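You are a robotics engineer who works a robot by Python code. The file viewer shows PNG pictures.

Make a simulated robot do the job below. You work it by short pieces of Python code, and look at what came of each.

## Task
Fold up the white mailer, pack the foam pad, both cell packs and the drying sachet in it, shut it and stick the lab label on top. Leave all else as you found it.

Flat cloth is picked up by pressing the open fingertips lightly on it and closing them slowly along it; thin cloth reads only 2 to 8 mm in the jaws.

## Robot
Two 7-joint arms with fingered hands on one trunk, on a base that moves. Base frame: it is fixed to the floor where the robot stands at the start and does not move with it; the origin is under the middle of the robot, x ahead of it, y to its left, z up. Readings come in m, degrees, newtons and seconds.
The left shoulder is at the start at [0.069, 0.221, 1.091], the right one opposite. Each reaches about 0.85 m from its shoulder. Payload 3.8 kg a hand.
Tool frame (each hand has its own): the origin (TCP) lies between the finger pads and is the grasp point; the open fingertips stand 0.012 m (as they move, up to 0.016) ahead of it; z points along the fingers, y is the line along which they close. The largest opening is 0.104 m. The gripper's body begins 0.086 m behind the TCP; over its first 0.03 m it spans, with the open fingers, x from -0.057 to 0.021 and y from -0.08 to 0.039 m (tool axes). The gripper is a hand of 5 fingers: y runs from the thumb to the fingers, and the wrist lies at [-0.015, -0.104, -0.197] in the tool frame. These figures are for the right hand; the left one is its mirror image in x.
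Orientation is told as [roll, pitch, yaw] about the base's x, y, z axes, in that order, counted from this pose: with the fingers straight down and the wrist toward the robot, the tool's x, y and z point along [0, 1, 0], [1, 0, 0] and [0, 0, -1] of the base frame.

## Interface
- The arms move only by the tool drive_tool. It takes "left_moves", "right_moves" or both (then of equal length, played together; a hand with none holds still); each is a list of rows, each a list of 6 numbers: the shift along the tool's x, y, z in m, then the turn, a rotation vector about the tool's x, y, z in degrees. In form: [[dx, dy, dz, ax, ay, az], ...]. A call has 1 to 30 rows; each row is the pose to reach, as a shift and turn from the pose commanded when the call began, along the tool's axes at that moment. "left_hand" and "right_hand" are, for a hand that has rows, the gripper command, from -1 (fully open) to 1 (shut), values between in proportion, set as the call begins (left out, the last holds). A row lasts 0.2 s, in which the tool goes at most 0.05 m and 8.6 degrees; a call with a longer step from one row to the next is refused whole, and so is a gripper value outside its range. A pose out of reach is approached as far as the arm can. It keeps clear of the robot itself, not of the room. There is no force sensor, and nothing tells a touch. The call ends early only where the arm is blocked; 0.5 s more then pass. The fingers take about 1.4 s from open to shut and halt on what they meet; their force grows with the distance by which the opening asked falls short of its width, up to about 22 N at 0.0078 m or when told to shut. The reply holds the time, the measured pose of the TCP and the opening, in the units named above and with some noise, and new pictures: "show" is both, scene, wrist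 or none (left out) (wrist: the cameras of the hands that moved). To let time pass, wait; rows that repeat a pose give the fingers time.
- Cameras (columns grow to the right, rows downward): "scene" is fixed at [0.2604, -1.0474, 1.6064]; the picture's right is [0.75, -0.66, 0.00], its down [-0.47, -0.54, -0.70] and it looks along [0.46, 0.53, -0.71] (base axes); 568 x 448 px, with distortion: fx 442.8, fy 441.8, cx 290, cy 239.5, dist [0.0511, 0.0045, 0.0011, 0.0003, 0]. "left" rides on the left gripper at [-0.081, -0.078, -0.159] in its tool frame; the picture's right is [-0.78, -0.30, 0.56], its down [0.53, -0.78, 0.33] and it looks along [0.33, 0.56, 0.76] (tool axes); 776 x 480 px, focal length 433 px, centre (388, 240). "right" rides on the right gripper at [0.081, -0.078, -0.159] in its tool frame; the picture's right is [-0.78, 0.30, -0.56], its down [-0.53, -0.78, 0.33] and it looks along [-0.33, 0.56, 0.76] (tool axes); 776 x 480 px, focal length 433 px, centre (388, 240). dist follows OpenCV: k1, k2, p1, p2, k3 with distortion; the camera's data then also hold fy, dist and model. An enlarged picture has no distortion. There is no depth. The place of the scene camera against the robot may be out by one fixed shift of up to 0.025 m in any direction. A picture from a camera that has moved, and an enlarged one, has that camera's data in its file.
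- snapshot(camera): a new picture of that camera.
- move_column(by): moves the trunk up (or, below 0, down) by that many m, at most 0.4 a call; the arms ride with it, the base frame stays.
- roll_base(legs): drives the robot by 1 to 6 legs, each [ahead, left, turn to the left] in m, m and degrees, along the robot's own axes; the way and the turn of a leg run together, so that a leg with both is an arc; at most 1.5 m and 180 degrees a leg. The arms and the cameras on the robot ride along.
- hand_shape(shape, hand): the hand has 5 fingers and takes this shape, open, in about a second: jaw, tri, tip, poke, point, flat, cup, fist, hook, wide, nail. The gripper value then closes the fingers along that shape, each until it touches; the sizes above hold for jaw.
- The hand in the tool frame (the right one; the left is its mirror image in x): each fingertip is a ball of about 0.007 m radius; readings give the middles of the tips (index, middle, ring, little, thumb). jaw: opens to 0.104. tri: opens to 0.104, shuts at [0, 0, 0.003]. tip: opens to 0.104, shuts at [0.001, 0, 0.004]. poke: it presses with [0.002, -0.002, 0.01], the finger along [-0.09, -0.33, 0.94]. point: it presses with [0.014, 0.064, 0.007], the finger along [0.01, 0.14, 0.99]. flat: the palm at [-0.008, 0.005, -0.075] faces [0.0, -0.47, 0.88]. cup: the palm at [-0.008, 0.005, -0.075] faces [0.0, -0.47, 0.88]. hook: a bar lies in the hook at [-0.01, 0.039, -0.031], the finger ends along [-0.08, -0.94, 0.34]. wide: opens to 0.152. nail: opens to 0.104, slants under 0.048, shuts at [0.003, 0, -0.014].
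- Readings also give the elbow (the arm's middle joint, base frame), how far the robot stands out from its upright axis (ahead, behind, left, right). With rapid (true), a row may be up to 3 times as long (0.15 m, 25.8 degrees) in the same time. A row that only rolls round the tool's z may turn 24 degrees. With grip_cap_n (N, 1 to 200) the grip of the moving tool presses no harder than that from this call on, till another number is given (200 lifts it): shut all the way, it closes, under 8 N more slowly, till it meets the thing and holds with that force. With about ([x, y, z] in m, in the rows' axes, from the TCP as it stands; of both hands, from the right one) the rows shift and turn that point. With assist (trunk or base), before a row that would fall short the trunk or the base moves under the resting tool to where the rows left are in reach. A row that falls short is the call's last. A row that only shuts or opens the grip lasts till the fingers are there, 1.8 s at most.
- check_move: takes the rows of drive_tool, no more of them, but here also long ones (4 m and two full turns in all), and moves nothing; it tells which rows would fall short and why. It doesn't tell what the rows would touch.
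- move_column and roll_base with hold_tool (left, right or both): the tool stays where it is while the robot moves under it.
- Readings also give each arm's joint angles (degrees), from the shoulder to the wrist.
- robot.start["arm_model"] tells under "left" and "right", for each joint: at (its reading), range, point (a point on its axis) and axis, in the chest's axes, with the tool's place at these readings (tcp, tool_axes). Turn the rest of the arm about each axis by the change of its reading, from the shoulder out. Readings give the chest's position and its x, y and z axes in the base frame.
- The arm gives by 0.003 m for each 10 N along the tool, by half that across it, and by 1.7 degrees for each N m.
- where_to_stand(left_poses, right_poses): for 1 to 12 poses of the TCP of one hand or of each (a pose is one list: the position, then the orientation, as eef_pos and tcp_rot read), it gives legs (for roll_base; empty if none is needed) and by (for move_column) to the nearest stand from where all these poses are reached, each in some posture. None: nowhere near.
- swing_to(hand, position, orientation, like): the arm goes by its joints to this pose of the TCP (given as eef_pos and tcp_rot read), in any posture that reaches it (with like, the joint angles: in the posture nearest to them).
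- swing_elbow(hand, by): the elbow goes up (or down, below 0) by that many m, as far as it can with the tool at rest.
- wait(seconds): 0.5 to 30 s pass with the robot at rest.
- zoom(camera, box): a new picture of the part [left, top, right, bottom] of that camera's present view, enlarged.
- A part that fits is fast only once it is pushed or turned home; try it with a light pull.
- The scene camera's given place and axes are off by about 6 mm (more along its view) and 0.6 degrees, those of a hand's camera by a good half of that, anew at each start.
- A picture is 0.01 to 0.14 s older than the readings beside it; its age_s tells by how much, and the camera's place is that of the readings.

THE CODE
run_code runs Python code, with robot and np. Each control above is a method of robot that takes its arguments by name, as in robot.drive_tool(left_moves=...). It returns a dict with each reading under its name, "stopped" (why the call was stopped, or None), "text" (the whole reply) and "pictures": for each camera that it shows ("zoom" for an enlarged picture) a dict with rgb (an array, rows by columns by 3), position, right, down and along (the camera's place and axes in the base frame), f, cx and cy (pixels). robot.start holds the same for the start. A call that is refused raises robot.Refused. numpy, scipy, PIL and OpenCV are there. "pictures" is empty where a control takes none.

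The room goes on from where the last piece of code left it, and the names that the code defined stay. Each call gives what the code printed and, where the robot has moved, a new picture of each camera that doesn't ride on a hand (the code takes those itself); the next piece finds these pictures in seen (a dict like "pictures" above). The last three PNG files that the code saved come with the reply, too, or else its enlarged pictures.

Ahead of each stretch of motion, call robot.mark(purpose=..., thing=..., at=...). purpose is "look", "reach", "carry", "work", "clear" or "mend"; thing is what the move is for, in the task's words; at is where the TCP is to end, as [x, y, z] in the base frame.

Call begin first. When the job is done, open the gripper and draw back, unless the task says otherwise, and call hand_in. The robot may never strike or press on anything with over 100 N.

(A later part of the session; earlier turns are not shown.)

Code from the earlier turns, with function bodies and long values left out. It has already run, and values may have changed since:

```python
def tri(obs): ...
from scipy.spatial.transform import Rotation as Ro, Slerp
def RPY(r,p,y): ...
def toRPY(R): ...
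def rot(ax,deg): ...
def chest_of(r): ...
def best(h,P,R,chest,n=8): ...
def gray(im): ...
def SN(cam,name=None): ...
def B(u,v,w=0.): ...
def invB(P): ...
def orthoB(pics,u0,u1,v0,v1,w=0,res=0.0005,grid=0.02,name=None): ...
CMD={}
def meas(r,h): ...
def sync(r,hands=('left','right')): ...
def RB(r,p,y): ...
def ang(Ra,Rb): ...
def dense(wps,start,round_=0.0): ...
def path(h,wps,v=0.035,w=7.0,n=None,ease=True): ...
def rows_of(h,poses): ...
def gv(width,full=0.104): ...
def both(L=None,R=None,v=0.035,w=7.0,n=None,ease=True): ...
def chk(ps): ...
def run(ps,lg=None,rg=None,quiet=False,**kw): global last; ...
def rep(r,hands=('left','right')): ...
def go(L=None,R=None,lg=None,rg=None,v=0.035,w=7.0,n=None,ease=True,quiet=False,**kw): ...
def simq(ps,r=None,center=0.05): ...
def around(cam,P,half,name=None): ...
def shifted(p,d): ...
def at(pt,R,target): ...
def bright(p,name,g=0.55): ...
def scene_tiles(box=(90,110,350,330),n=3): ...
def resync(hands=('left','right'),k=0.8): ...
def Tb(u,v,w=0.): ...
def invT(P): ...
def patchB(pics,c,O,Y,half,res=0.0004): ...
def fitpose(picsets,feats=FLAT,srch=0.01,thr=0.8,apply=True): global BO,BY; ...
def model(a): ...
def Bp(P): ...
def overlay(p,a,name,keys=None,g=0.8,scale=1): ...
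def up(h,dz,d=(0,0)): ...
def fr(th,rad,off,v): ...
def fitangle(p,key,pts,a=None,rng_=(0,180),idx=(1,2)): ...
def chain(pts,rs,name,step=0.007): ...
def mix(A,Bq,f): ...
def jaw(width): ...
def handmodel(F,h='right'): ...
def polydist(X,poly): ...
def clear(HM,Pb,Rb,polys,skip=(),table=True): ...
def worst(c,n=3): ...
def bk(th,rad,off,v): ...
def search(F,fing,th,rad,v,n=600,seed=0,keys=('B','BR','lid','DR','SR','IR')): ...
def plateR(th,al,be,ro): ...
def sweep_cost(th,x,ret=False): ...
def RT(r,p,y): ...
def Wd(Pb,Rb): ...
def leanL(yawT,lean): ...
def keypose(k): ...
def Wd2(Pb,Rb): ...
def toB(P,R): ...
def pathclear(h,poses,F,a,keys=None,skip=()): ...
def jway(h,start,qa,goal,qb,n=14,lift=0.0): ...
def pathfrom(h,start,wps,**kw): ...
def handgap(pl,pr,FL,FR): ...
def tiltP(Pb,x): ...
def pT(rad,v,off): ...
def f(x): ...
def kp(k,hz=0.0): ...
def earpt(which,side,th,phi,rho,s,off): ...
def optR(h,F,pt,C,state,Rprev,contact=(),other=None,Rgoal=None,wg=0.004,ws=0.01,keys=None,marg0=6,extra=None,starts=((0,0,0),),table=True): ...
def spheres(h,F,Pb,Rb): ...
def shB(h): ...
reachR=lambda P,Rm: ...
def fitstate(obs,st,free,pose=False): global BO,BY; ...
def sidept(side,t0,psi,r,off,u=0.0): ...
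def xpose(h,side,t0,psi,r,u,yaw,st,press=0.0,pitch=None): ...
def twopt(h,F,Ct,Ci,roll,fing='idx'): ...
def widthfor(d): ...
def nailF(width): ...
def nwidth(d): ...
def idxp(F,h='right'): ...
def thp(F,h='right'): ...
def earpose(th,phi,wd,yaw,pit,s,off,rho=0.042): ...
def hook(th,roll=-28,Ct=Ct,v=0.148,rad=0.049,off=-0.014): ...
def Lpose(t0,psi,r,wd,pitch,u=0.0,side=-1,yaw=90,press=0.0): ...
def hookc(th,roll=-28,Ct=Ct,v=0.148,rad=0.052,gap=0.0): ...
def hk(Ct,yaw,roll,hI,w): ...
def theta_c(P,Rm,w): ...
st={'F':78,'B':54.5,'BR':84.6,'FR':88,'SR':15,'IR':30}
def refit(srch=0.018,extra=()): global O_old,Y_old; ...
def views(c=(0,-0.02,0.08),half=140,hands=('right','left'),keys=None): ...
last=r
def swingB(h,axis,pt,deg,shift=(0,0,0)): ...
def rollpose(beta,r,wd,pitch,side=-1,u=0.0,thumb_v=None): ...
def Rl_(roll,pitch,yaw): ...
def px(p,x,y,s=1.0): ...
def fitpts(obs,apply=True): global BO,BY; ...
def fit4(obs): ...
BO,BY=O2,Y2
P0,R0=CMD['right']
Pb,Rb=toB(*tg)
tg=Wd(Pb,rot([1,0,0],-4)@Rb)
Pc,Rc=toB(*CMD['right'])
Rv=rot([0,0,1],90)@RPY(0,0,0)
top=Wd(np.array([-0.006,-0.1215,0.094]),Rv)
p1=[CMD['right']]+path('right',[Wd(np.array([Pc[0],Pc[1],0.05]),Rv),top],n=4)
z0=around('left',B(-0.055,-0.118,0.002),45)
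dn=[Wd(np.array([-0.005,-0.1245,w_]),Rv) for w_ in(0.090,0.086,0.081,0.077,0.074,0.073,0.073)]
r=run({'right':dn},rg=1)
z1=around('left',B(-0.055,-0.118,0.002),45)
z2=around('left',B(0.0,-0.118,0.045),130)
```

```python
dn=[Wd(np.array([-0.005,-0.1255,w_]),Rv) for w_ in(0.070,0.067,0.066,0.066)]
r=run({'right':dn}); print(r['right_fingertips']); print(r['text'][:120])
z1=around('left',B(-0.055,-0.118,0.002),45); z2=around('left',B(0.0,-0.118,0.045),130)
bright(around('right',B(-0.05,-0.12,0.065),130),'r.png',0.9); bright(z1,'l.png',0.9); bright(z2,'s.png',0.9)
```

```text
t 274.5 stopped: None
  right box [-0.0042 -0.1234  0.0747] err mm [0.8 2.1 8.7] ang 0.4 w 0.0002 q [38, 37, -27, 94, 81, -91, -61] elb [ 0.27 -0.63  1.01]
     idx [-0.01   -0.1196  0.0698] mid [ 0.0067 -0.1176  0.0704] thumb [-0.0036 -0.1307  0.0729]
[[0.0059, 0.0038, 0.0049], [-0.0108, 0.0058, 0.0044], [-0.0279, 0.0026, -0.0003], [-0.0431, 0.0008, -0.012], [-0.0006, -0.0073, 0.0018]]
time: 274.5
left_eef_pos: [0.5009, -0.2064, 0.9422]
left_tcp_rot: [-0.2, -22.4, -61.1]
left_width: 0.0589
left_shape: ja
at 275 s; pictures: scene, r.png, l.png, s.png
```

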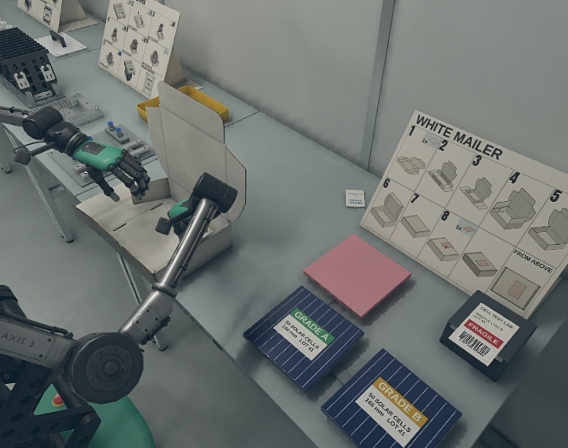

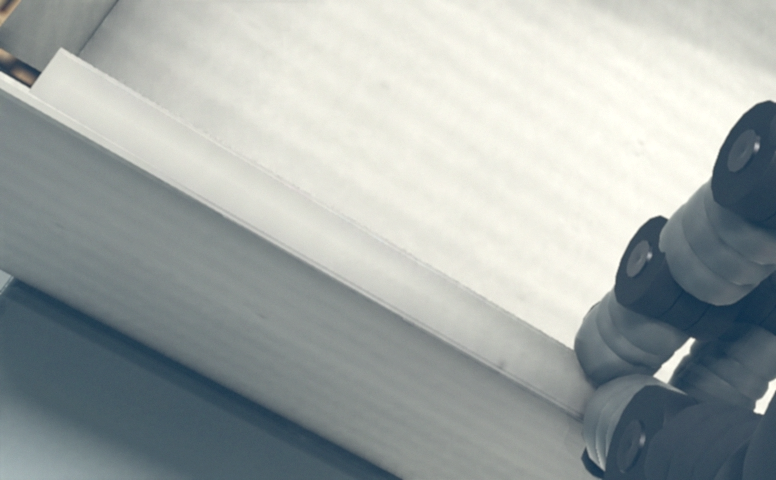

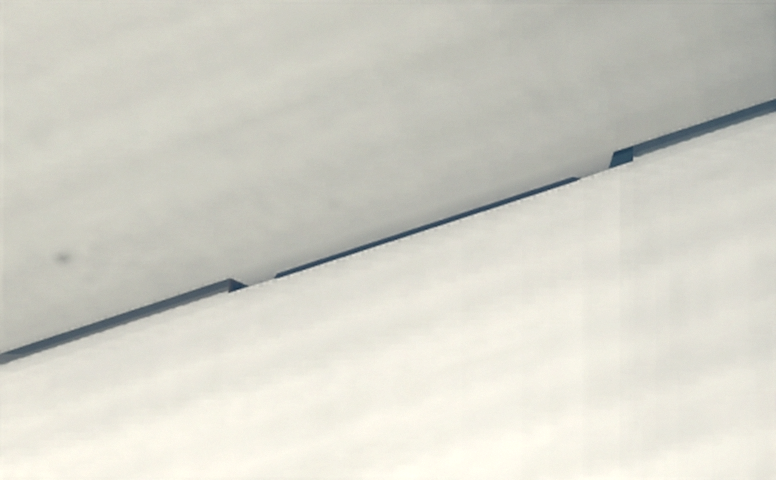

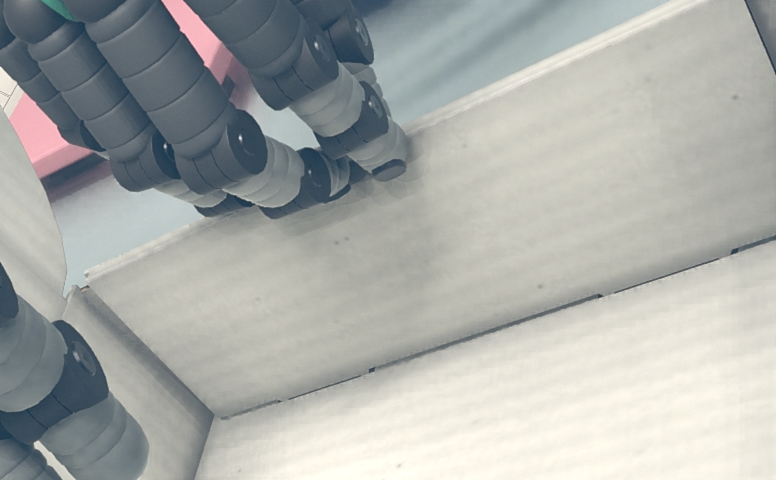

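```python
zr=around('right',B(-0.098,-0.122,0.068),45); zl=around('left',B(-0.098,-0.122,0.068),40); zs=around('scene',B(-0.098,-0.122,0.06),24)
overlay(zr,{**st,'IR':180},'r.png',keys=['SR','IR','F']); overlay(zl,{**st,'IR':180},'l.png',keys=['SR','IR','F']); overlay(zs,{**st,'IR':180},'s.png',keys=['SR','IR','F'])
```

```text
at 275 s; pictures: r.png, l.png, s.png
```

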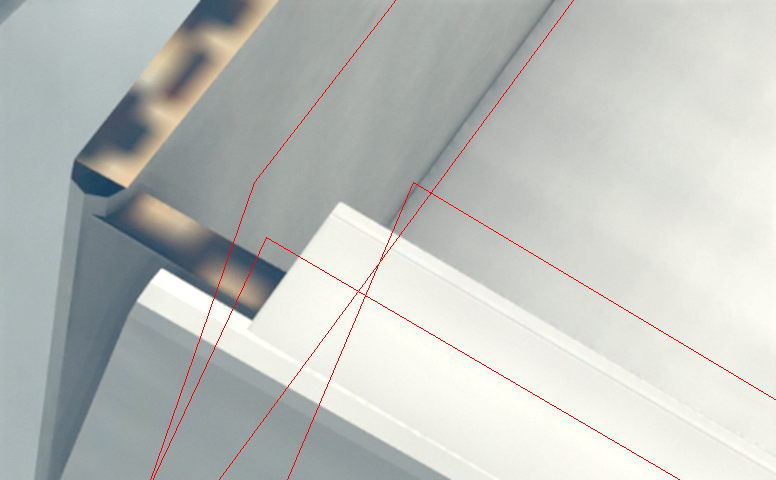

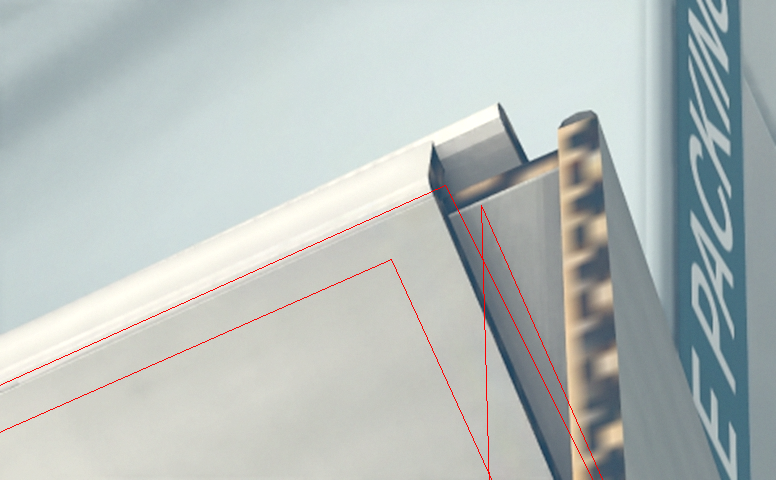

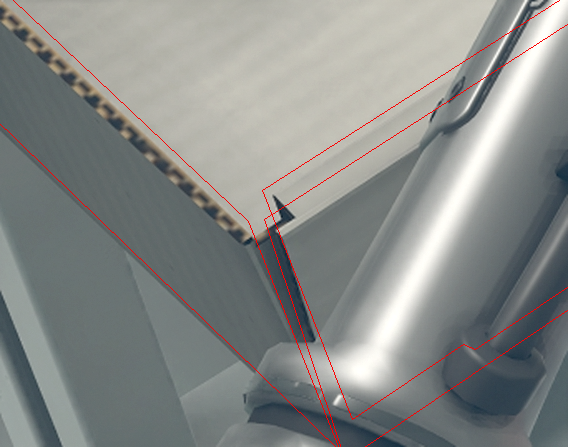

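```python
for nm_,a,b in[('outer top',(162,269),(497,103)),('bridge outer',(249,325),(433,142)),('bridge inner',(337,206),(428,180)),('front wall top',(100,172),(577,122))]:
    X,e=tri([(zr,*a),(zl,*b)]); print(nm_,np.round(invB(X),4),e)
```

```text
outer top [-0.1052 -0.1295  0.0694] [0.0007, 0.0007]
bridge outer [-0.1009 -0.1295  0.0688] [0.0006, 0.0006]
bridge inner [-0.101 -0.123  0.07 ] [0.0007, 0.0007]
front wall top [-0.1096 -0.1262  0.0675] [0.0006, 0.0006]
at 275 s; pictures: none, as the robot has not moved
```

```python
dn=[Wd(np.array([-0.005,v_,w_]),Rv) for v_,w_ in((-0.1255,0.076),(-0.128,0.085),(-0.1315,0.086),(-0.1315,0.080),(-0.1315,0.075),(-0.1315,0.072),(-0.1315,0.071),(-0.1315,0.071))]
r=run({'right':dn}); print(r['right_fingertips'])
z1=around('left',B(-0.055,-0.118,0.002),45); z2=around('left',B(-0.03,-0.118,0.045),130)
bright(around('right',B(-0.05,-0.12,0.065),130),'r.png',0.9); bright(z1,'l.png',0.9); bright(z2,'s.png',0.9)
```

```text
t 276.6 stopped: None
  right box [-0.0024 -0.1296  0.0782] err mm [2.6 1.9 7.2] ang 0.5 w 0.0002 q [38, 37, -26, 94, 82, -91, -62] elb [ 0.28 -0.62  1.02]
     idx [-0.0089 -0.1282  0.0752] mid [ 0.0085 -0.1275  0.0765] thumb [-0.0013 -0.1336  0.0769]
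[[0.0065, 0.0013, 0.003], [-0.0109, 0.0021, 0.0017], [-0.027, 0.0005, 0.0], [-0.0431, 0.0041, -0.0121], [-0.0011, -0.004, 0.0013]]
at 277 s; pictures: scene, r.png, l.png, s.png
```

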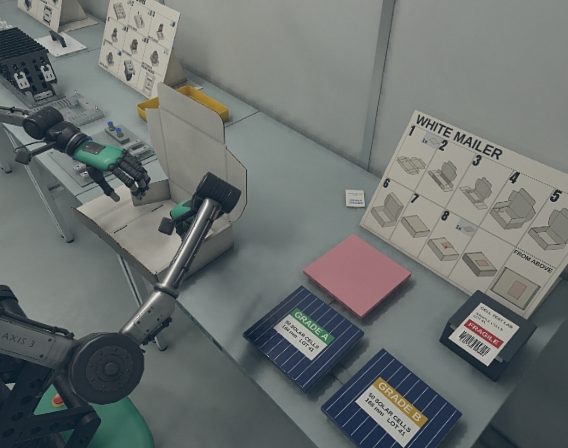

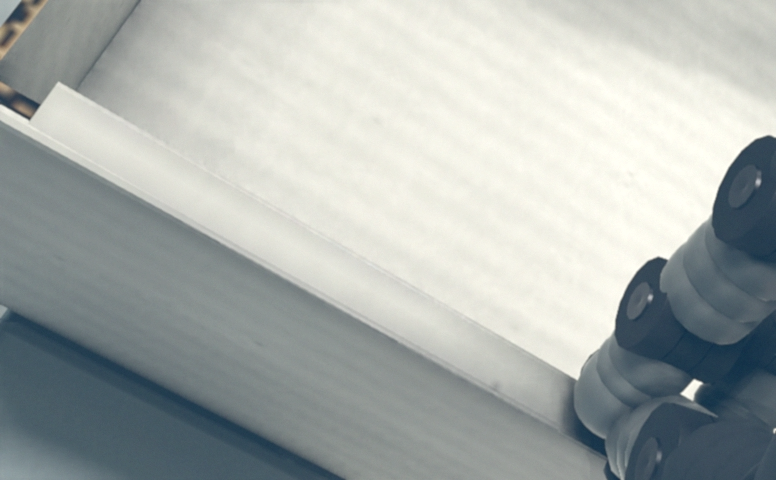

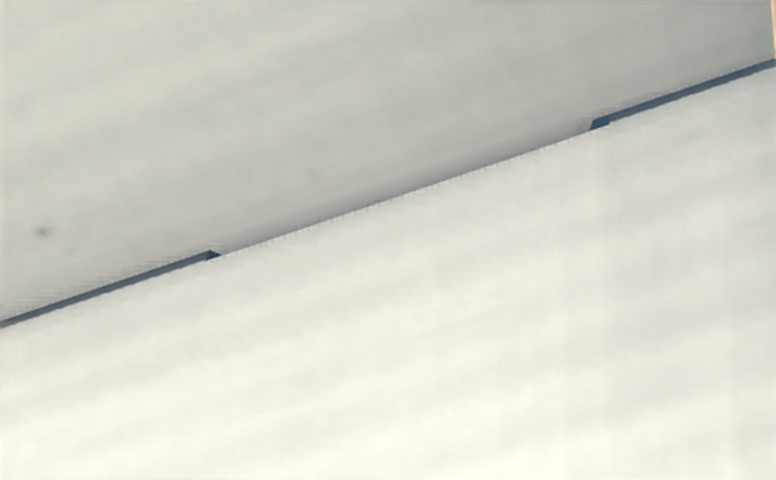

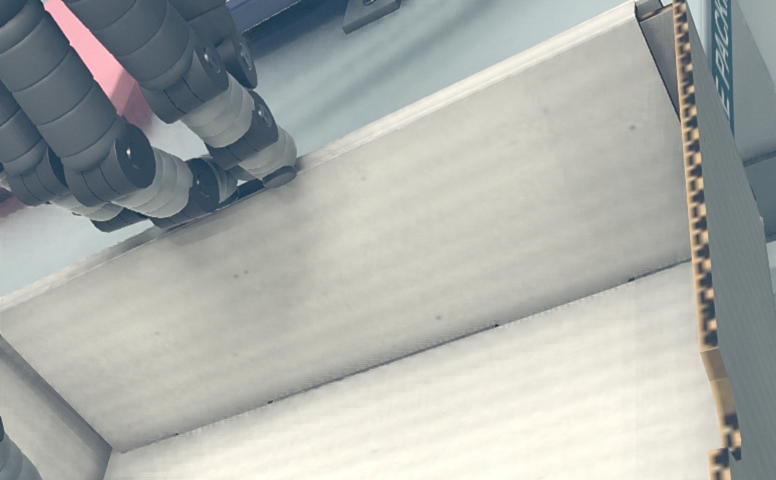

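```python
pv=B(0,0.119,0); BY-=0.7; BO=pv-rot([0,0,1],BY)@np.array([0,0.119,0])
st.update(F=85,B=85,BL=76,SR=89,IR=180,FR=90,BR=90)
overlay(SN('right'),st,'r.png',scale=1.3); overlay(around('scene',B(0,0.05,0.05),110),st,'s.png',scale=1.6)
wd=0.06; F=jaw(wd); sw=[]
for phi,s,off,roll,pit,yaw,rho in [(76,0.058,-0.02,-18,-23,-5,0.049),(95,0.056,-0.0085,-18,-24,-5,0.049),(120,0.056,-0.0085,-15,-25,-5,0.049),(145,0.058,-0.0085,-12,-25,-6,0.049),(170,0.06,-0.008,-10,-25,-7,0.049)]:
    Rm=Rl_(roll,pit,yaw); C=earpt('B',1,85,phi,rho,s,off); P=C-Rm@idxp(F,'left'); sw.append((P,Rm))
def per(h,F,P,Rm,poly):
    A,nm=handmodel(F,h); X=P+A[:,:3]@Rm.T; d=polydist(X,poly)-A[:,3]; return {k:round(d[np.char.startswith(nm,k)].min()*1000) for k in('idx','mid','ring','lit','th','palm')}
# front-left ear: thumb pushes it to ~75 deg, then fingers take over
for phi,who,w_,s,off,yaw,pit in [(0,'th',.06,.05,-.012,-10,0),(30,'th',.06,.055,-.009,-15,0),(60,'th',.06,.055,-.009,-30,0),(90,'th',.06,.055,-.009,-45,0),(120,'th',.06,.055,-.009,-60,0),(145,'th',.06,.055,-.009,-60,0),(168,'th',.06,.058,-.009,-60,0)]:
    F=jaw(w_); Rm=Rl_(0,pit,yaw); C=earpt('F',1,85,phi,0.045,s,off); P=C-Rm@thp(F,'left'); m=model({**st,'BL':90,'FL':phi})
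    b=best('left',*Wd(P,Rm),chest_of(last),3)
    print(phi,np.round(P,3),per('left',F,P,Rm,m['FL']),worst(clear(handmodel(F,'left'),P,Rm,{k:v for k,v in m.items() if k!='FL'}),2),b[:1])
print(shB('left'),shB('right'))
```

```text
0 [-0.081  0.166  0.045] {'idx': 50, 'mid': 54, 'ring': 58, 'lit': 61, 'th': 2, 'palm': 67} [('SL', 'mid_tip', 34), ('table', 'mid_tip', 37)] [(8, array([ 30.,  54., -54., 136.,  20., -79.,  59.]), array([0.18, 0.2 , 1.04]))]
30 [-0.05   0.165  0.047] {'idx': 55, 'mid': 51, 'ring': 48, 'lit': 48, 'th': -1, 'palm': 69} [('BL', 'idx_tip', 27), ('SL', 'mid_tip', 36)] [(14, array([  2.,  11., -16., 130.,   6., -87.,   8.]), array([0.11, 0.03, 0.91]))]
60 [-0.03   0.139  0.05 ] {'idx': 49, 'mid': 41, 'ring': 38, 'lit': 40, 'th': -1, 'palm': 67} [('BL', 'mid', -6), ('base', 'mid_tip', 37)] [(21, array([ 11.,  19., -21., 123.,  21., -84.,   3.]), array([0.15, 0.07, 0.93]))]
90 [-0.024  0.105  0.051] {'idx': 39, 'mid': 32, 'ring': 31, 'lit': 36, 'th': 0, 'palm': 67} [('BL', 'lit_tip', 5), ('base', 'mid_tip', 38)] [(26, array([  87.,   51., -104.,  118., -127.,   43., -142.]), array([0.29, 0.19, 1.17]))]
120 [-0.035  0.07   0.05 ] {'idx': 29, 'mid': 25, 'ring': 29, 'lit': 38, 'th': 0, 'palm': 66} [('base', 'mid_tip', 38), ('F', 'th', 42)] [(31, array([ 72.,  47., -87., 113.,  63., -48.,  12.]), array([0.29, 0.18, 1.12]))]
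145 [-0.048  0.05   0.049] {'idx': 23, 'mid': 27, 'ring': 38, 'lit': 51, 'th': 0, 'palm': 67} [('F', 'th', 29), ('base', 'mid_tip', 37)] [(29, array([ 38.,  34., -50., 115.,  48., -69.,  -1.]), array([0.24, 0.13, 1.  ]))]
168 [-0.066  0.035  0.048] {'idx': 34, 'mid': 42, 'ring': 55, 'lit': 68, 'th': -1, 'palm': 71} [('F', 'th', 11), ('base', 'mid_tip', 35)] [(27, array([ 38.,  33., -53., 117.,  45., -70.,   3.]), array([0.24, 0.12, 0.99]))]
[-0.4267  0.2743  0.3776] [-0.4377 -0.1678  0.378 ]
at 277 s; pictures: r.png, s.png
```

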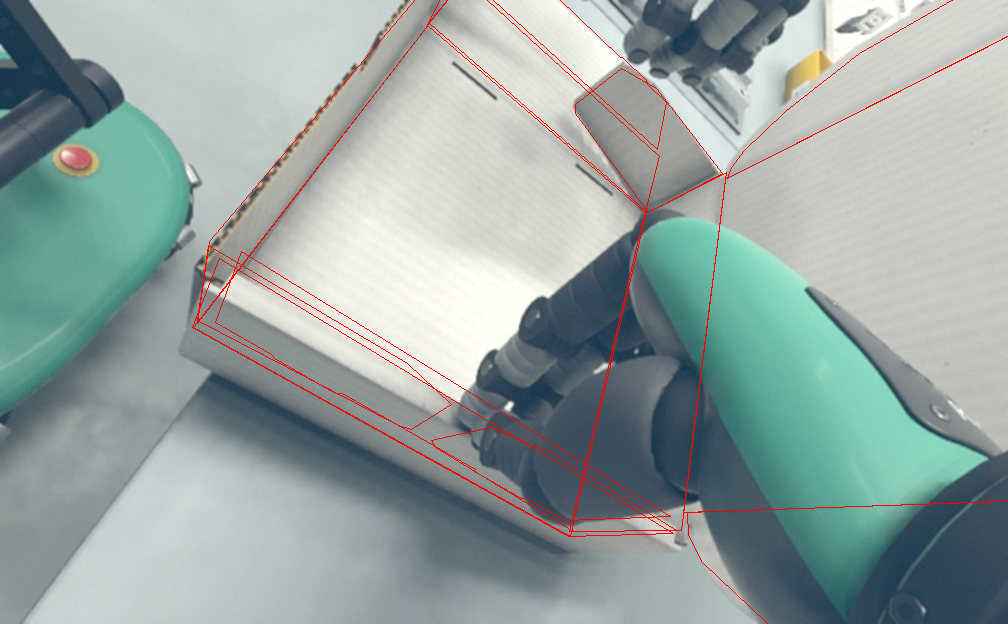

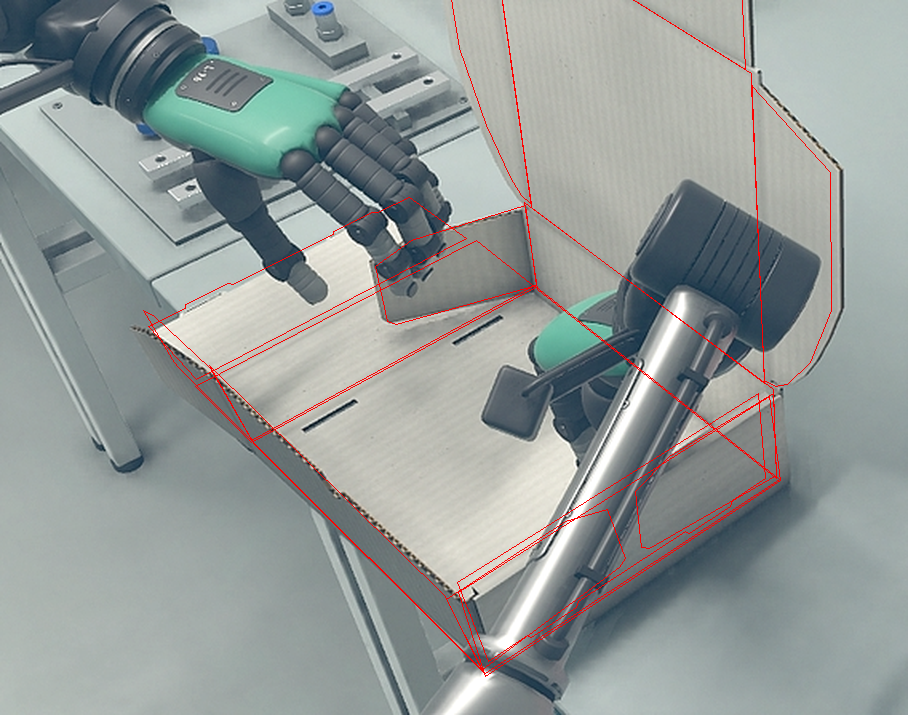

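```python
refit(extra=('left',))
pr=SN('right'); overlay(pr,st,'r.png',scale=1.3,keys=['base','SR','IR','F','B']); ps_=around('scene',B(0,0.0,0.03),100); overlay(ps_,st,'s.png',scale=1.6,keys=['base','SR','IR','F','B','SL','IL'])
pl=SN('left'); overlay(pl,st,'l.png',scale=1.3,keys=['base','SR','IR','F','B'])
```

```text
4 matches; resid mm [('s', 0.0, 0.2), ('s', 0.0, 0.0), ('s', 0.4, -0.1), ('s', -0.8, -0.1)]
box in table frame [-0.1325 -0.0346  0.    ] yaw 2.92
moved [-0.     -0.0069  0.    ] 1.6
at 277 s; pictures: r.png, s.png, l.png
```

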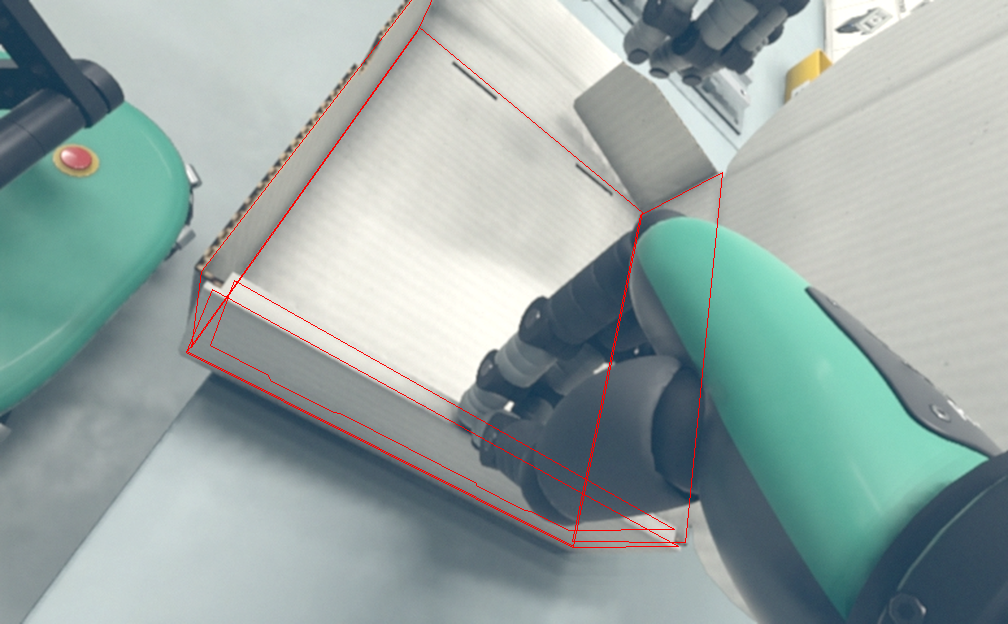

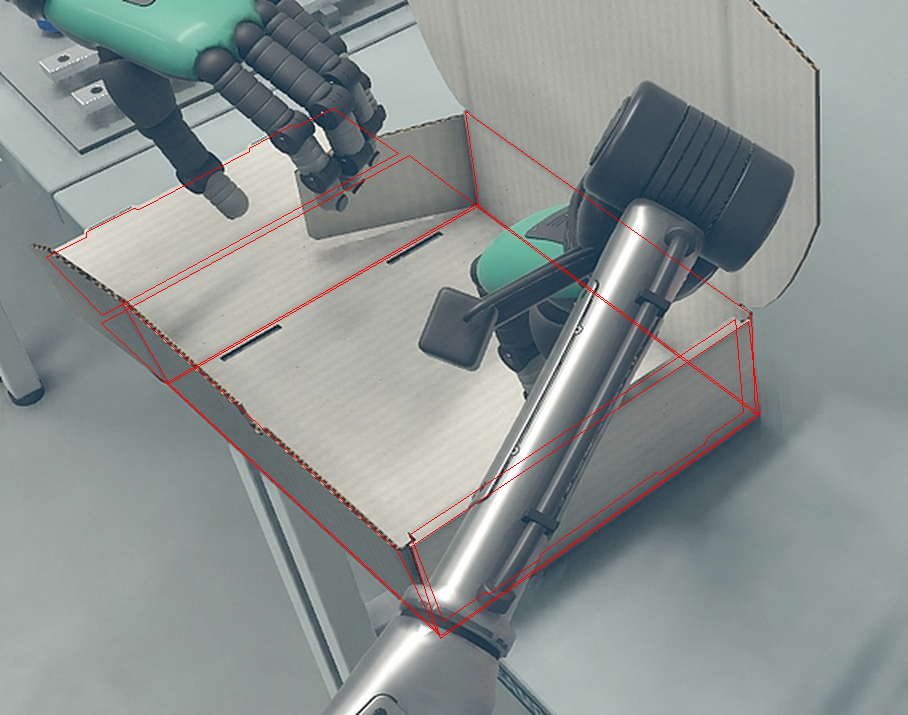

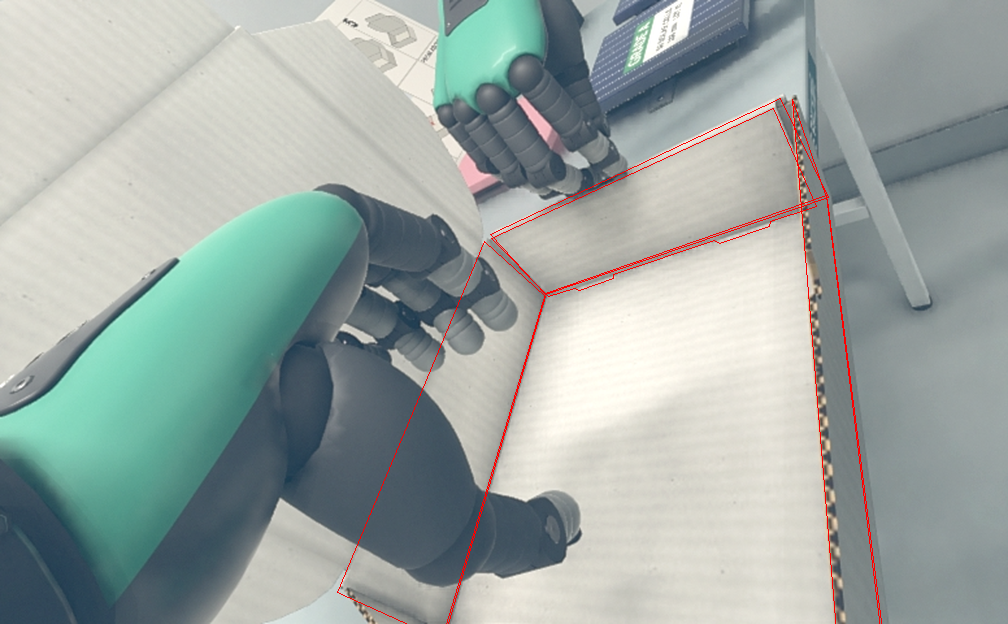

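```python
st.update(F=85,B=85,BL=72)
wd=0.055; F=jaw(wd); sw=[]
for phi,s,off,roll,pit,yaw,rho in [(72,0.06,-0.022,-18,-24,-8,0.05),(95,0.056,-0.0085,-18,-24,-6,0.049),(120,0.056,-0.0085,-15,-25,-5,0.049),(145,0.058,-0.0085,-12,-26,-6,0.049),(170,0.06,-0.008,-10,-26,-7,0.049)]:
    Rm=Rl_(roll,pit,yaw); C=earpt('B',1,85,phi,rho,s,off); P=C-Rm@idxp(F,'left'); sw.append((P,Rm))
    m=model({**st,'BL':phi}); print('BL',phi,np.round(P,3),per('left',F,P,Rm,m['BL']),worst(clear(handmodel(F,'left'),P,Rm,{k:v for k,v in m.items() if k!='BL'}),2))
sf=[]
for phi,s,off,roll,yaw,pit,rho in [(0,.052,-.018,0,-25,-6,.046),(30,.05,-.009,0,-35,-12,.048),(60,.048,-.009,4,-48,-20,.049),(90,.048,-.009,6,-58,-22,.049),(120,.052,-.009,4,-62,-18,.048),(145,.056,-.009,0,-62,-10,.047),(170,.06,-.009,-4,-62,-4,.046)]:
    Rm=Rl_(roll,pit,yaw); C=earpt('F',1,85,phi,rho,s,off); P=C-Rm@thp(F,'left'); m=model({**st,'BL':90,'FL':phi}); sf.append((P,Rm))
    print('FL',phi,np.round(P,3),per('left',F,P,Rm,m['FL']),worst(clear(handmodel(F,'left'),P,Rm,{k:v for k,v in m.items() if k!='FL'}),2))
pa=path('left',[Wd(sw[0][0]+[0,0.002,0.06],Rl_(-14,-24,-20)),Wd(*sw[0])],v=0.03,w=7.5)
pb=pathfrom('left',pa[-1],[Wd(*x) for x in sw[1:]],v=0.02,w=6)
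pc=pathfrom('left',pb[-1],[Wd(sw[-1][0]+[-0.016,0.004,0.02],sw[-1][1]),Wd(np.array([0.0,0.09,0.105]),Rl_(-6,-20,-12)),Wd(sf[0][0]+[0.0,0,0.05],sf[0][1]),Wd(*sf[0])],v=0.03,w=7.5)
pd=pathfrom('left',pc[-1],[Wd(*x) for x in sf[1:]],v=0.02,w=6)
print(len(pa),len(pb),len(pc),len(pd))
print(pathclear('left',pa,F,st,keys=['B','lid','DL','F','FL','BL'])); print(pathclear('left',pc,F,{**st,'BL':92},keys=['B','lid','DL','F','FL','BL']))
al=pa+pb+pc+pd; print(handgap(al,[CMD['right']]*len(al),F,jaw(0))); simq({'left':al})
```

```text
BL 72 [0.025 0.173 0.04 ] {'idx': 14, 'mid': 30, 'ring': 47, 'lit': 65, 'th': 20, 'palm': 64} [('SL', 'th_tip', 16), ('table', 'th_tip', 19)]
BL 95 [0.018 0.136 0.04 ] {'idx': 0, 'mid': 15, 'ring': 32, 'lit': 51, 'th': 22, 'palm': 61} [('SL', 'th_tip', 15), ('base', 'th_tip', 18)]
BL 120 [0.022 0.111 0.039] {'idx': 0, 'mid': 12, 'ring': 25, 'lit': 44, 'th': 39, 'palm': 65} [('base', 'th_tip', 13), ('SL', 'th_tip', 17)]
BL 145 [0.035 0.09  0.038] {'idx': 0, 'mid': 6, 'ring': 14, 'lit': 29, 'th': 54, 'palm': 69} [('base', 'th_tip', 11), ('table', 'th_tip', 15)]
BL 170 [0.057 0.075 0.036] {'idx': -1, 'mid': -3, 'ring': -1, 'lit': 7, 'th': 59, 'palm': 63} [('B', 'ring_tip', 4), ('lid', 'mid', 5)]
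FL 0 [-0.092  0.16   0.049] {'idx': 32, 'mid': 41, 'ring': 49, 'lit': 55, 'th': 9, 'palm': 62} [('F', 'idx', 35), ('table', 'th_tip', 38)]
FL 30 [-0.061  0.151  0.058] {'idx': 48, 'mid': 52, 'ring': 54, 'lit': 55, 'th': 0, 'palm': 71} [('BL', 'mid', 30), ('SL', 'th_tip', 40)]
FL 60 [-0.048  0.13   0.065] {'idx': 47, 'mid': 46, 'ring': 44, 'lit': 46, 'th': 0, 'palm': 72} [('BL', 'ring_tip', 18), ('F', 'th', 38)]
FL 90 [-0.041  0.105  0.067] {'idx': 41, 'mid': 35, 'ring': 32, 'lit': 39, 'th': 0, 'palm': 74} [('BL', 'ring_tip', 33), ('F', 'th', 33)]
FL 120 [-0.041  0.076  0.064] {'idx': 27, 'mid': 20, 'ring': 25, 'lit': 39, 'th': 0, 'palm': 72} [('F', 'th', 33), ('base', 'th_tip', 41)]
FL 145 [-0.05   0.052  0.057] {'idx': 19, 'mid': 23, 'ring': 35, 'lit': 50, 'th': 0, 'palm': 70} [('F', 'th', 27), ('base', 'th_tip', 39)]
FL 170 [-0.07   0.034  0.051] {'idx': 31, 'mid': 40, 'ring': 53, 'lit': 67, 'th': 0, 'palm': 73} [('F', 'th', 9), ('base', 'th_tip', 37)]
10 7 11 13
[('F', 'th_tip', 67), ('BL', 'th_tip', 59), ('BL', 'th_tip', 50), ('BL', 'th_tip', 42), ('BL', 'th_tip', 36), ('BL', 'th_tip', 34), ('BL', 'th_tip', 36), ('BL', 'idx_tip', 24), ('BL', 'idx_tip', 12), ('BL', 'idx_tip', 13)]
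[('BL', 'lit_tip', -1), ('BL', 'ring_tip', 13), ('BL', 'ring_tip', 24), ('BL', 'ring_tip', 40), ('BL', 'ring_tip', 39), ('F', 'th_tip', 34), ('FL', 'th_tip', 23), ('FL', 'th_tip', 22), ('FL', 'th_tip', 17), ('FL', 'th_tip', 7), ('FL', 'th_tip', 9)]
((82, 'mid', 'mid'), 40)
left end [ 47.  39. -63. 117.  53. -58.   9.] worst (1, 25, array([ 21.,  56., -42., 143.,  24., -73.,  45.])) emax 0.0000 elbow zmin 0.95
at 277 s; pictures: none, as the robot has not moved
```

```python
Rm=Rl_(0,-3,-33); C=earpt('F',1,85,0,0.046,0.054,-0.02); sf[0]=(C-Rm@thp(F,'left'),Rm)
pc=pathfrom('left',pb[-1],[Wd(sw[-1][0]+[-0.016,0.004,0.02],sw[-1][1]),Wd(np.array([0.0,0.09,0.10]),Rl_(-6,-18,-15)),Wd(sf[0][0]+[0.002,0,0.042],sf[0][1]),Wd(*sf[0])],v=0.03,w=7.5)
pd=pathfrom('left',pc[-1],[Wd(*x) for x in sf[1:]],v=0.02,w=6)
pe=pathfrom('left',pd[-1],[Wd(sf[-1][0]+[0.016,0.0,0.018],sf[-1][1]),Wd(sf[-1][0]+[0.016,0.03,0.06],Rl_(0,-10,-64))],v=0.03)
print(pathclear('left',pc,F,{**st,'BL':92},keys=['B','lid','DL','F','FL','BL'])); simq({'left':pa+pb+pc+pd+pe})
r=chk({'left':pa+pb+pc})
if 'every row' in r['text']:
    robot.mark(purpose='work',thing='white mailer: left back ear',at=np.round(pb[-1][0],3).tolist())
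    r=run({'left':pa+pb+[pb[-1]]},lg=gv(wd))
    overlay(SN('right'),{**st,'BL':170},'r.png',keys=['base','BL','B'])
    robot.mark(purpose='work',thing='white mailer: left front ear',at=np.round(pd[-1][0],3).tolist())
    r=run({'left':pc+pd+[pd[-1]]})
    overlay(SN('left'),{**st,'FL':170},'l.png',keys=['base','FL','F'])
    r=run({'left':pe}); refit(); st.update(BL=90,FL=90)
    overlay(around('scene',B(0,0.05,0.04),100),st,'s.png',scale=1.6,keys=['base','FL','BL','SL','IL'])
```

```text
[('BL', 'lit_tip', 0), ('BL', 'ring_tip', 13), ('BL', 'ring_tip', 25), ('BL', 'ring_tip', 33), ('BL', 'ring_tip', 34), ('FL', 'th_tip', 24), ('FL', 'th_tip', 14), ('FL', 'th_tip', 19), ('FL', 'th_tip', 8), ('FL', 'th', 10)]
left end [ 49.  48. -58. 124.  60. -54.   5.] worst (3, 24, array([ 27.,  58., -44., 141.,  34., -70.,  38.])) emax 0.0000 elbow zmin 0.95
every row is in reach
left fingertips at the last pose, as now bent (base frame): [[0.458, -0.151, 0.87], [0.466, -0.136, 0.87], [0.474, -0.121, 0.874], [0.483, -0.109, 0.886], [0.395, -0.111, 0.867]]
t 280.7 stopped: None
  left box [0.0538 0.0749 0.0404] err mm [-2.7 -0.2  4.5] ang 0.4 w 0.0538 q [26, 31, -52, 112, -13, -54, 66] elb [0.2  0.11 0.96]
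     idx [0.085  0.0649 0.0531] mid [0.0862 0.0812 0.0498] thumb [0.0241 0.0773 0.0215]
t 286.5 stopped: None
  left box [-0.0694  0.0344  0.0519] err mm [ 0.4 -0.   1. ] ang 0.2 w 0.0561 q [49, 40, -65, 118, 54, -57, 10] elb [0.27 0.15 1.04]
     idx [-0.0583  0.0011  0.0508] mid [-0.0435  0.0088  0.0501] thumb [-0.0862  0.0656  0.0458]
t 287.8 stopped: None
  left box [-0.0525  0.0675  0.1128] err mm [1.3 3.1 1.9] ang 0.2 w 0.0544 q [51, 49, -59, 124, 61, -55, 5] elb [0.25 0.18 1.06]
     idx [-0.0425  0.034   0.1148] mid [-0.0274  0.0412  0.1152] thumb [-0.068   0.0986  0.1047]
3 matches; resid mm [('s', 0.0, 0.0), ('s', 0.0, 0.0), ('s', 0.0, 0.0)]
box in table frame [-0.1318 -0.0366  0.    ] yaw 2.28
moved [ 0.0007 -0.002   0.    ] -0.64
at 288 s; pictures: scene, r.png, l.png, s.png
```

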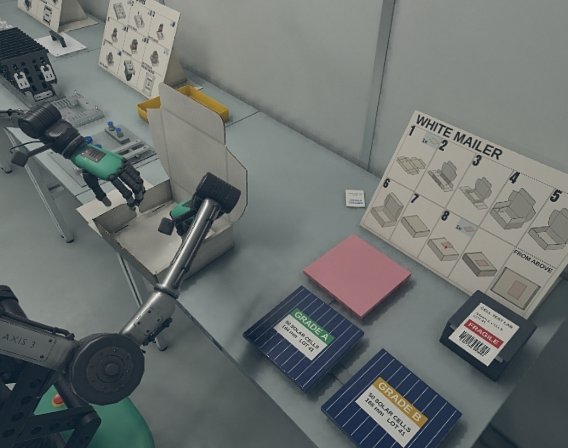

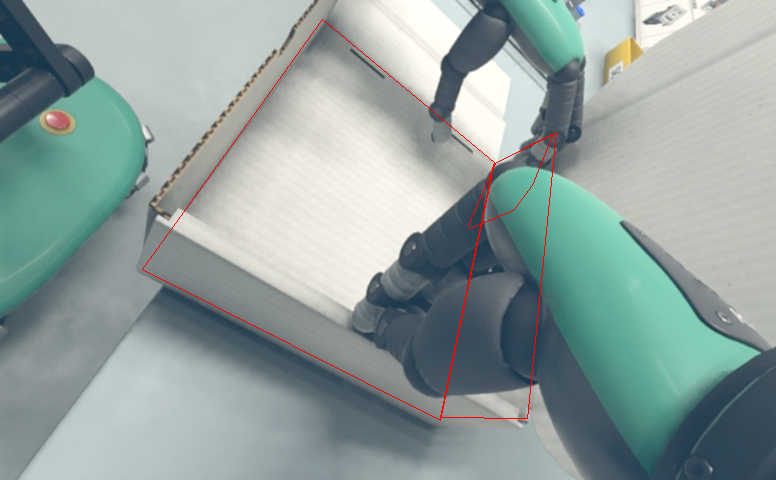

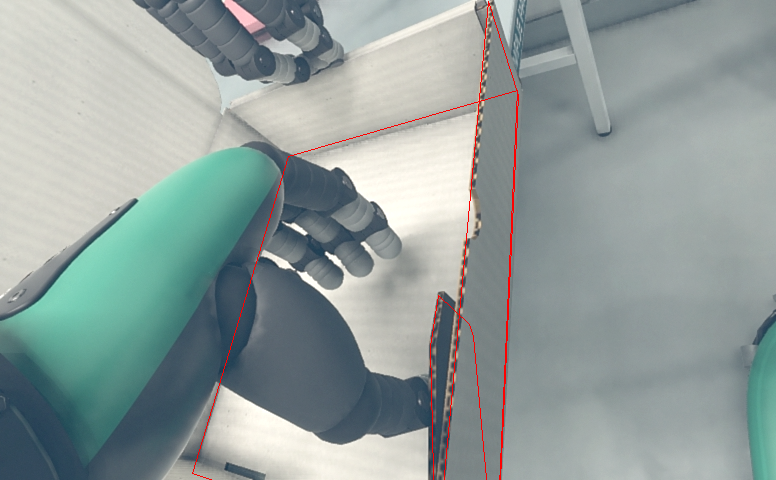

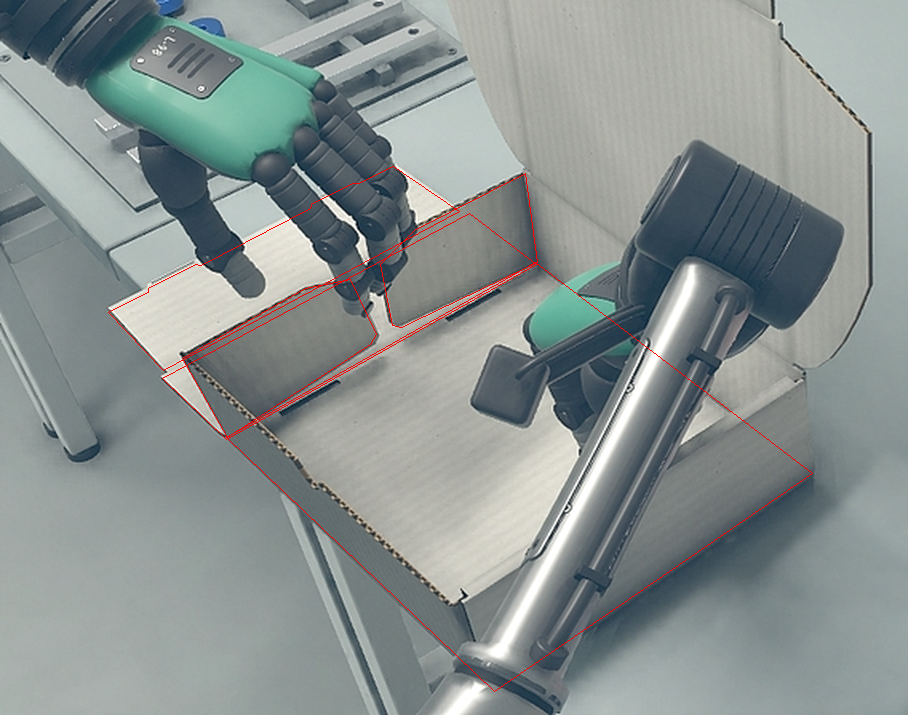

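```python
zs=around('scene',B(-0.08,0.25,0),40); overlay(zs,st,'s.png',scale=1.6,keys=['SL','IL'])
print('table edge in box frame',[np.round(invB(Tb(-0.216,v_,0)),4) for v_ in(0,0.15,0.25)])
```

```text
table edge in box frame [array([-0.0827,  0.0399,  0.    ]), array([-0.0767,  0.1898,  0.    ]), array([-0.0728,  0.2897,  0.    ])]
at 288 s; pictures: s.png
```

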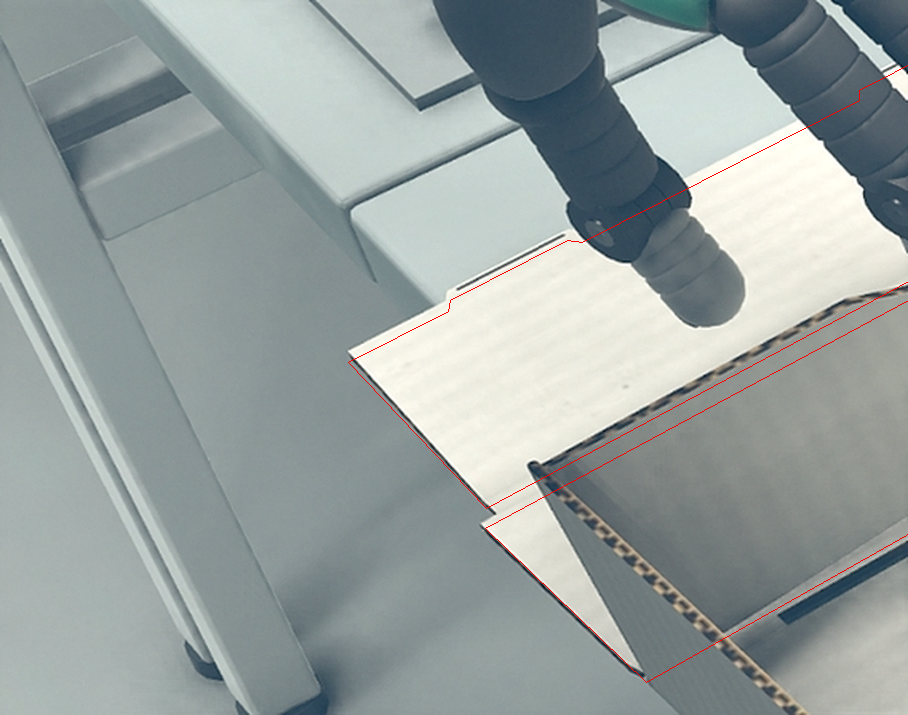

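```python
st.update(SL=0,IL=0)
HR=(np.array([0.004,-0.035,0.0015]),RPY(0,0,45))
Pc,Rc=toB(*CMD['right'])
wr=[Wd(Pc+[0,0,0.03],Rc),Wd(np.array([0.0,-0.06,0.105]),RPY(0,0,58)),Wd(HR[0]+[0,0,0.06],HR[1]),Wd(*HR)]
wd=0.047; F=jaw(wd); th_=thp(F,'left')
def lift(t0,u,r=0.059,off=-0.0093,pit=-40,yaw=-58,d=(0,0,0)):
    Rm=Rl_(0,pit,yaw); C=sidept(1,t0,0,r,off,u)+np.array(d); return C-Rm@th_,Rm
A0=lift(0,-0.09,d=(-0.014,0.02,-0.006))
wl=[Wd(np.array([-0.075,0.19,0.11]),Rl_(0,-25,-60)),Wd(A0[0]+[0,0,0.05],A0[1]),Wd(*A0)]
n=max(len(path('left',wl,v=0.03,w=7.5)),len(path('right',wr,v=0.03,w=7.5))); ps=both(wl,wr,n=n); print(n)
print(pathclear('right',ps['right'],jaw(0.098),st,keys=['SR','IR','F','B','lid','DR','BL','FL']))
print(pathclear('left',ps['left'],F,st,keys=['SL','IL','F','FL','BL'],skip=()))
print([worst({k:v for k,v in clear(handmodel(F,'left'),*toB(*p),model(st),table=False).items()},1)[0] for p in ps['left'][-5:]])
print(handgap(ps['left'],ps['right'],F,jaw(0.098)))
LF=[lift(3,-0.09),lift(10,-0.087),lift(22,-0.082,pit=-38),lift(36,-0.08,r=0.056,pit=-34),lift(50,-0.08,r=0.055,pit=-30),lift(66,-0.08,r=0.055,pit=-26)]
for t0,(P,Rm) in zip((3,10,22,36,50,66),LF):
    m=model({**st,'SL':t0}); print(t0,np.round(P,3),np.round(P+Rm@th_,3),per('left',F,P,Rm,m['IL']))
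pl2=pathfrom('left',ps['left'][-1],[Wd(*x) for x in LF],v=0.018); print(len(pl2))
simq({'left':ps['left']+pl2,'right':ps['right']}); chk(ps)
X=spheres('left',F,*A0); print('hand extent',X[:,:3].min(0),X[:,:3].max(0), 'lowest over table',(X[X[:,0]+X[:,3]>-0.073][:,2]-X[X[:,0]+X[:,3]>-0.073][:,3]).min())
```

```text
11
[('SR', 'th_tip', 48), ('SR', 'th_tip', 46), ('SR', 'th_tip', 37), ('SR', 'th_tip', 29), ('SR', 'th_tip', 25), ('IR', 'th_tip', 26), ('IR', 'th_tip', 22), ('IR', 'th_tip', 28), ('B', 'lit_tip', 26), ('table', 'mid_tip', 16), ('table', 'mid_tip', -7)]
[('FL', 'th_tip', 29), ('FL', 'th_tip', 27), ('FL', 'th_tip', 38), ('FL', 'idx_tip', 44), ('FL', 'idx_tip', 55), ('FL', 'idx_tip', 63), ('IL', 'th_tip', 54), ('IL', 'th_tip', 36), ('table', 'th_tip', 19), ('table', 'th_tip', -3), ('table', 'th_tip', -22)]
[('IL', 'th_tip', 54), ('IL', 'th_tip', 36), ('IL', 'th_tip', 20), ('IL', 'th_tip', 5), ('IL', 'th_tip', 11)]
((105, 'mid', 'mid'), 0)
3 [-0.078  0.241  0.018] [-0.09   0.26  -0.004] {'idx': 23, 'mid': 22, 'ring': 26, 'lit': 36, 'th': -9, 'palm': 76}
10 [-0.075  0.24   0.035] [-0.087  0.259  0.013] {'idx': 28, 'mid': 26, 'ring': 28, 'lit': 36, 'th': -8, 'palm': 75}
22 [-0.07   0.234  0.061] [-0.082  0.253  0.04 ] {'idx': 33, 'mid': 30, 'ring': 29, 'lit': 34, 'th': -6, 'palm': 73}
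36 [-0.067  0.216  0.088] [-0.08   0.237  0.068] {'idx': 37, 'mid': 31, 'ring': 29, 'lit': 30, 'th': -5, 'palm': 70}
50 [-0.066  0.194  0.11 ] [-0.08   0.216  0.092] {'idx': 39, 'mid': 32, 'ring': 27, 'lit': 27, 'th': -2, 'palm': 68}
66 [-0.066  0.164  0.13 ] [-0.08   0.187  0.114] {'idx': 39, 'mid': 31, 'ring': 24, 'lit': 23, 'th': 0, 'palm': 68}
12
left end [ -3.  41.  -3. 134.  70. -55. -27.] worst (0, 6, array([  25.,   91.,  -57.,  126.,  164.,  -16., -127.])) emax 0.2181 elbow zmin 0.96
right end [ 44.  45. -59. 106.  53. -54.   4.] worst (27, 0, array([ 44.,  43., -34.,  95.,  88., -88., -60.])) emax 0.0000 elbow zmin 1.04
every row is in reach
left fingertips at the last pose, as now bent (base frame): [[0.439, -0.053, 0.849], [0.453, -0.043, 0.849], [0.464, -0.032, 0.853], [0.474, -0.017, 0.863], [0.411, -0.005, 0.806]]
right fingertips at the last pose, as now bent (base frame): [[0.54, -0.309, 0.821], [0.554, -0.319, 0.822], [0.565, -0.33, 0.825], [0.579, -0.339, 0.836], [0.547, -0.313, 0.825]]
hand extent [-0.2561  0.2358 -0.0168] [-0.0487  0.4436  0.0901] lowest over table 0.01465010364127474
at 288 s; pictures: scene
```

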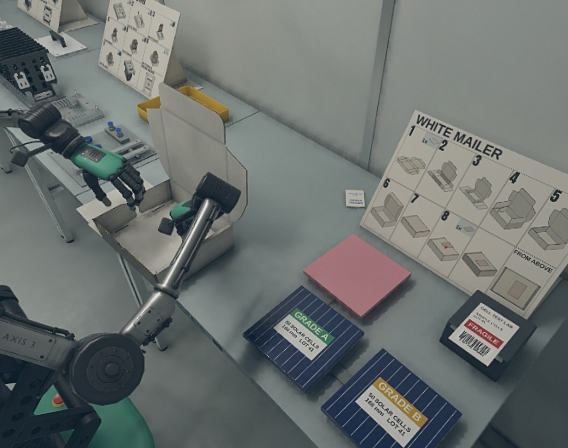

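```python
A0=lift(0,-0.09,d=(-0.017,0.024,-0.006))
wl=[Wd(np.array([-0.075,0.19,0.11]),Rl_(0,-25,-60)),Wd(A0[0]+[0,0,0.05],A0[1]),Wd(*A0)]
wr=[Wd(Pc+[0,0,0.03],Rc),Wd(np.array([0.0,-0.06,0.105]),RPY(0,0,58)),Wd(HR[0]+[0,0,0.06],HR[1]),Wd(HR[0]+[0,0,0.014],HR[1])]
ps=both(wl,wr,n=11); ps['left']+=[ps['left'][-1]]*2; ps['right']+=[Wd(HR[0]+[0,0,0.006],HR[1]),Wd(*HR)]
pl2=pathfrom('left',ps['left'][-1],[Wd(*x) for x in LF],v=0.018)
r=chk({'left':ps['left']+pl2})
if 'every row' in r['text']:
    robot.mark(purpose='reach',thing='white mailer: floor (right hand) and left side flap (left hand)',at=np.round(ps['left'][-1][0],3).tolist())
    r=run(ps,lg=gv(wd),rg=gv(0.098)); refit()
    overlay(around('scene',B(-0.03,0.1,0.03),110),st,'s.png',scale=1.6,keys=['SL','IL','base'])
    overlay(SN('left'),st,'l.png',keys=['SL','IL','base']); overlay(SN('right'),st,'r.png',keys=['SL','IL','base'])
```

```text
every row is in reach
left fingertips at the last pose, as now bent (base frame): [[0.475, -0.15, 0.966], [0.489, -0.14, 0.966], [0.501, -0.13, 0.97], [0.512, -0.118, 0.982], [0.442, -0.095, 0.938]]
t 292.4 stopped: None
  left box [-0.0942  0.2635  0.0064] err mm [ 1.1 -1.2  1.3] ang 0.1 w 0.0467 q [-29, 54, 2, 111, 140, -37, -105] elb [0.02 0.21 1.04]
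     idx [-0.0853  0.2393  0.0231] mid [-0.071   0.2472  0.0221] thumb [-0.1067  0.2825 -0.0165]
  right box [ 0.0045 -0.0329  0.0084] err mm [0.5 2.1 6.9] ang 1.3 w 0.0943 q [25, 32, -34, 107, 44, -67, -9] elb [ 0.23 -0.6   0.97]
     idx [0.0401 0.0097 0.006 ] mid [ 0.0512 -0.0022  0.0072] thumb [-0.0366 -0.073   0.0051]
2 matches; resid mm [('s', -0.2, 0.0), ('s', 0.2, -0.0)]
box in table frame [-0.1338 -0.0382  0.    ] yaw 1.64
moved [-0.0021 -0.0016  0.    ] -0.64
at 292 s; pictures: scene, s.png, l.png, r.png
```

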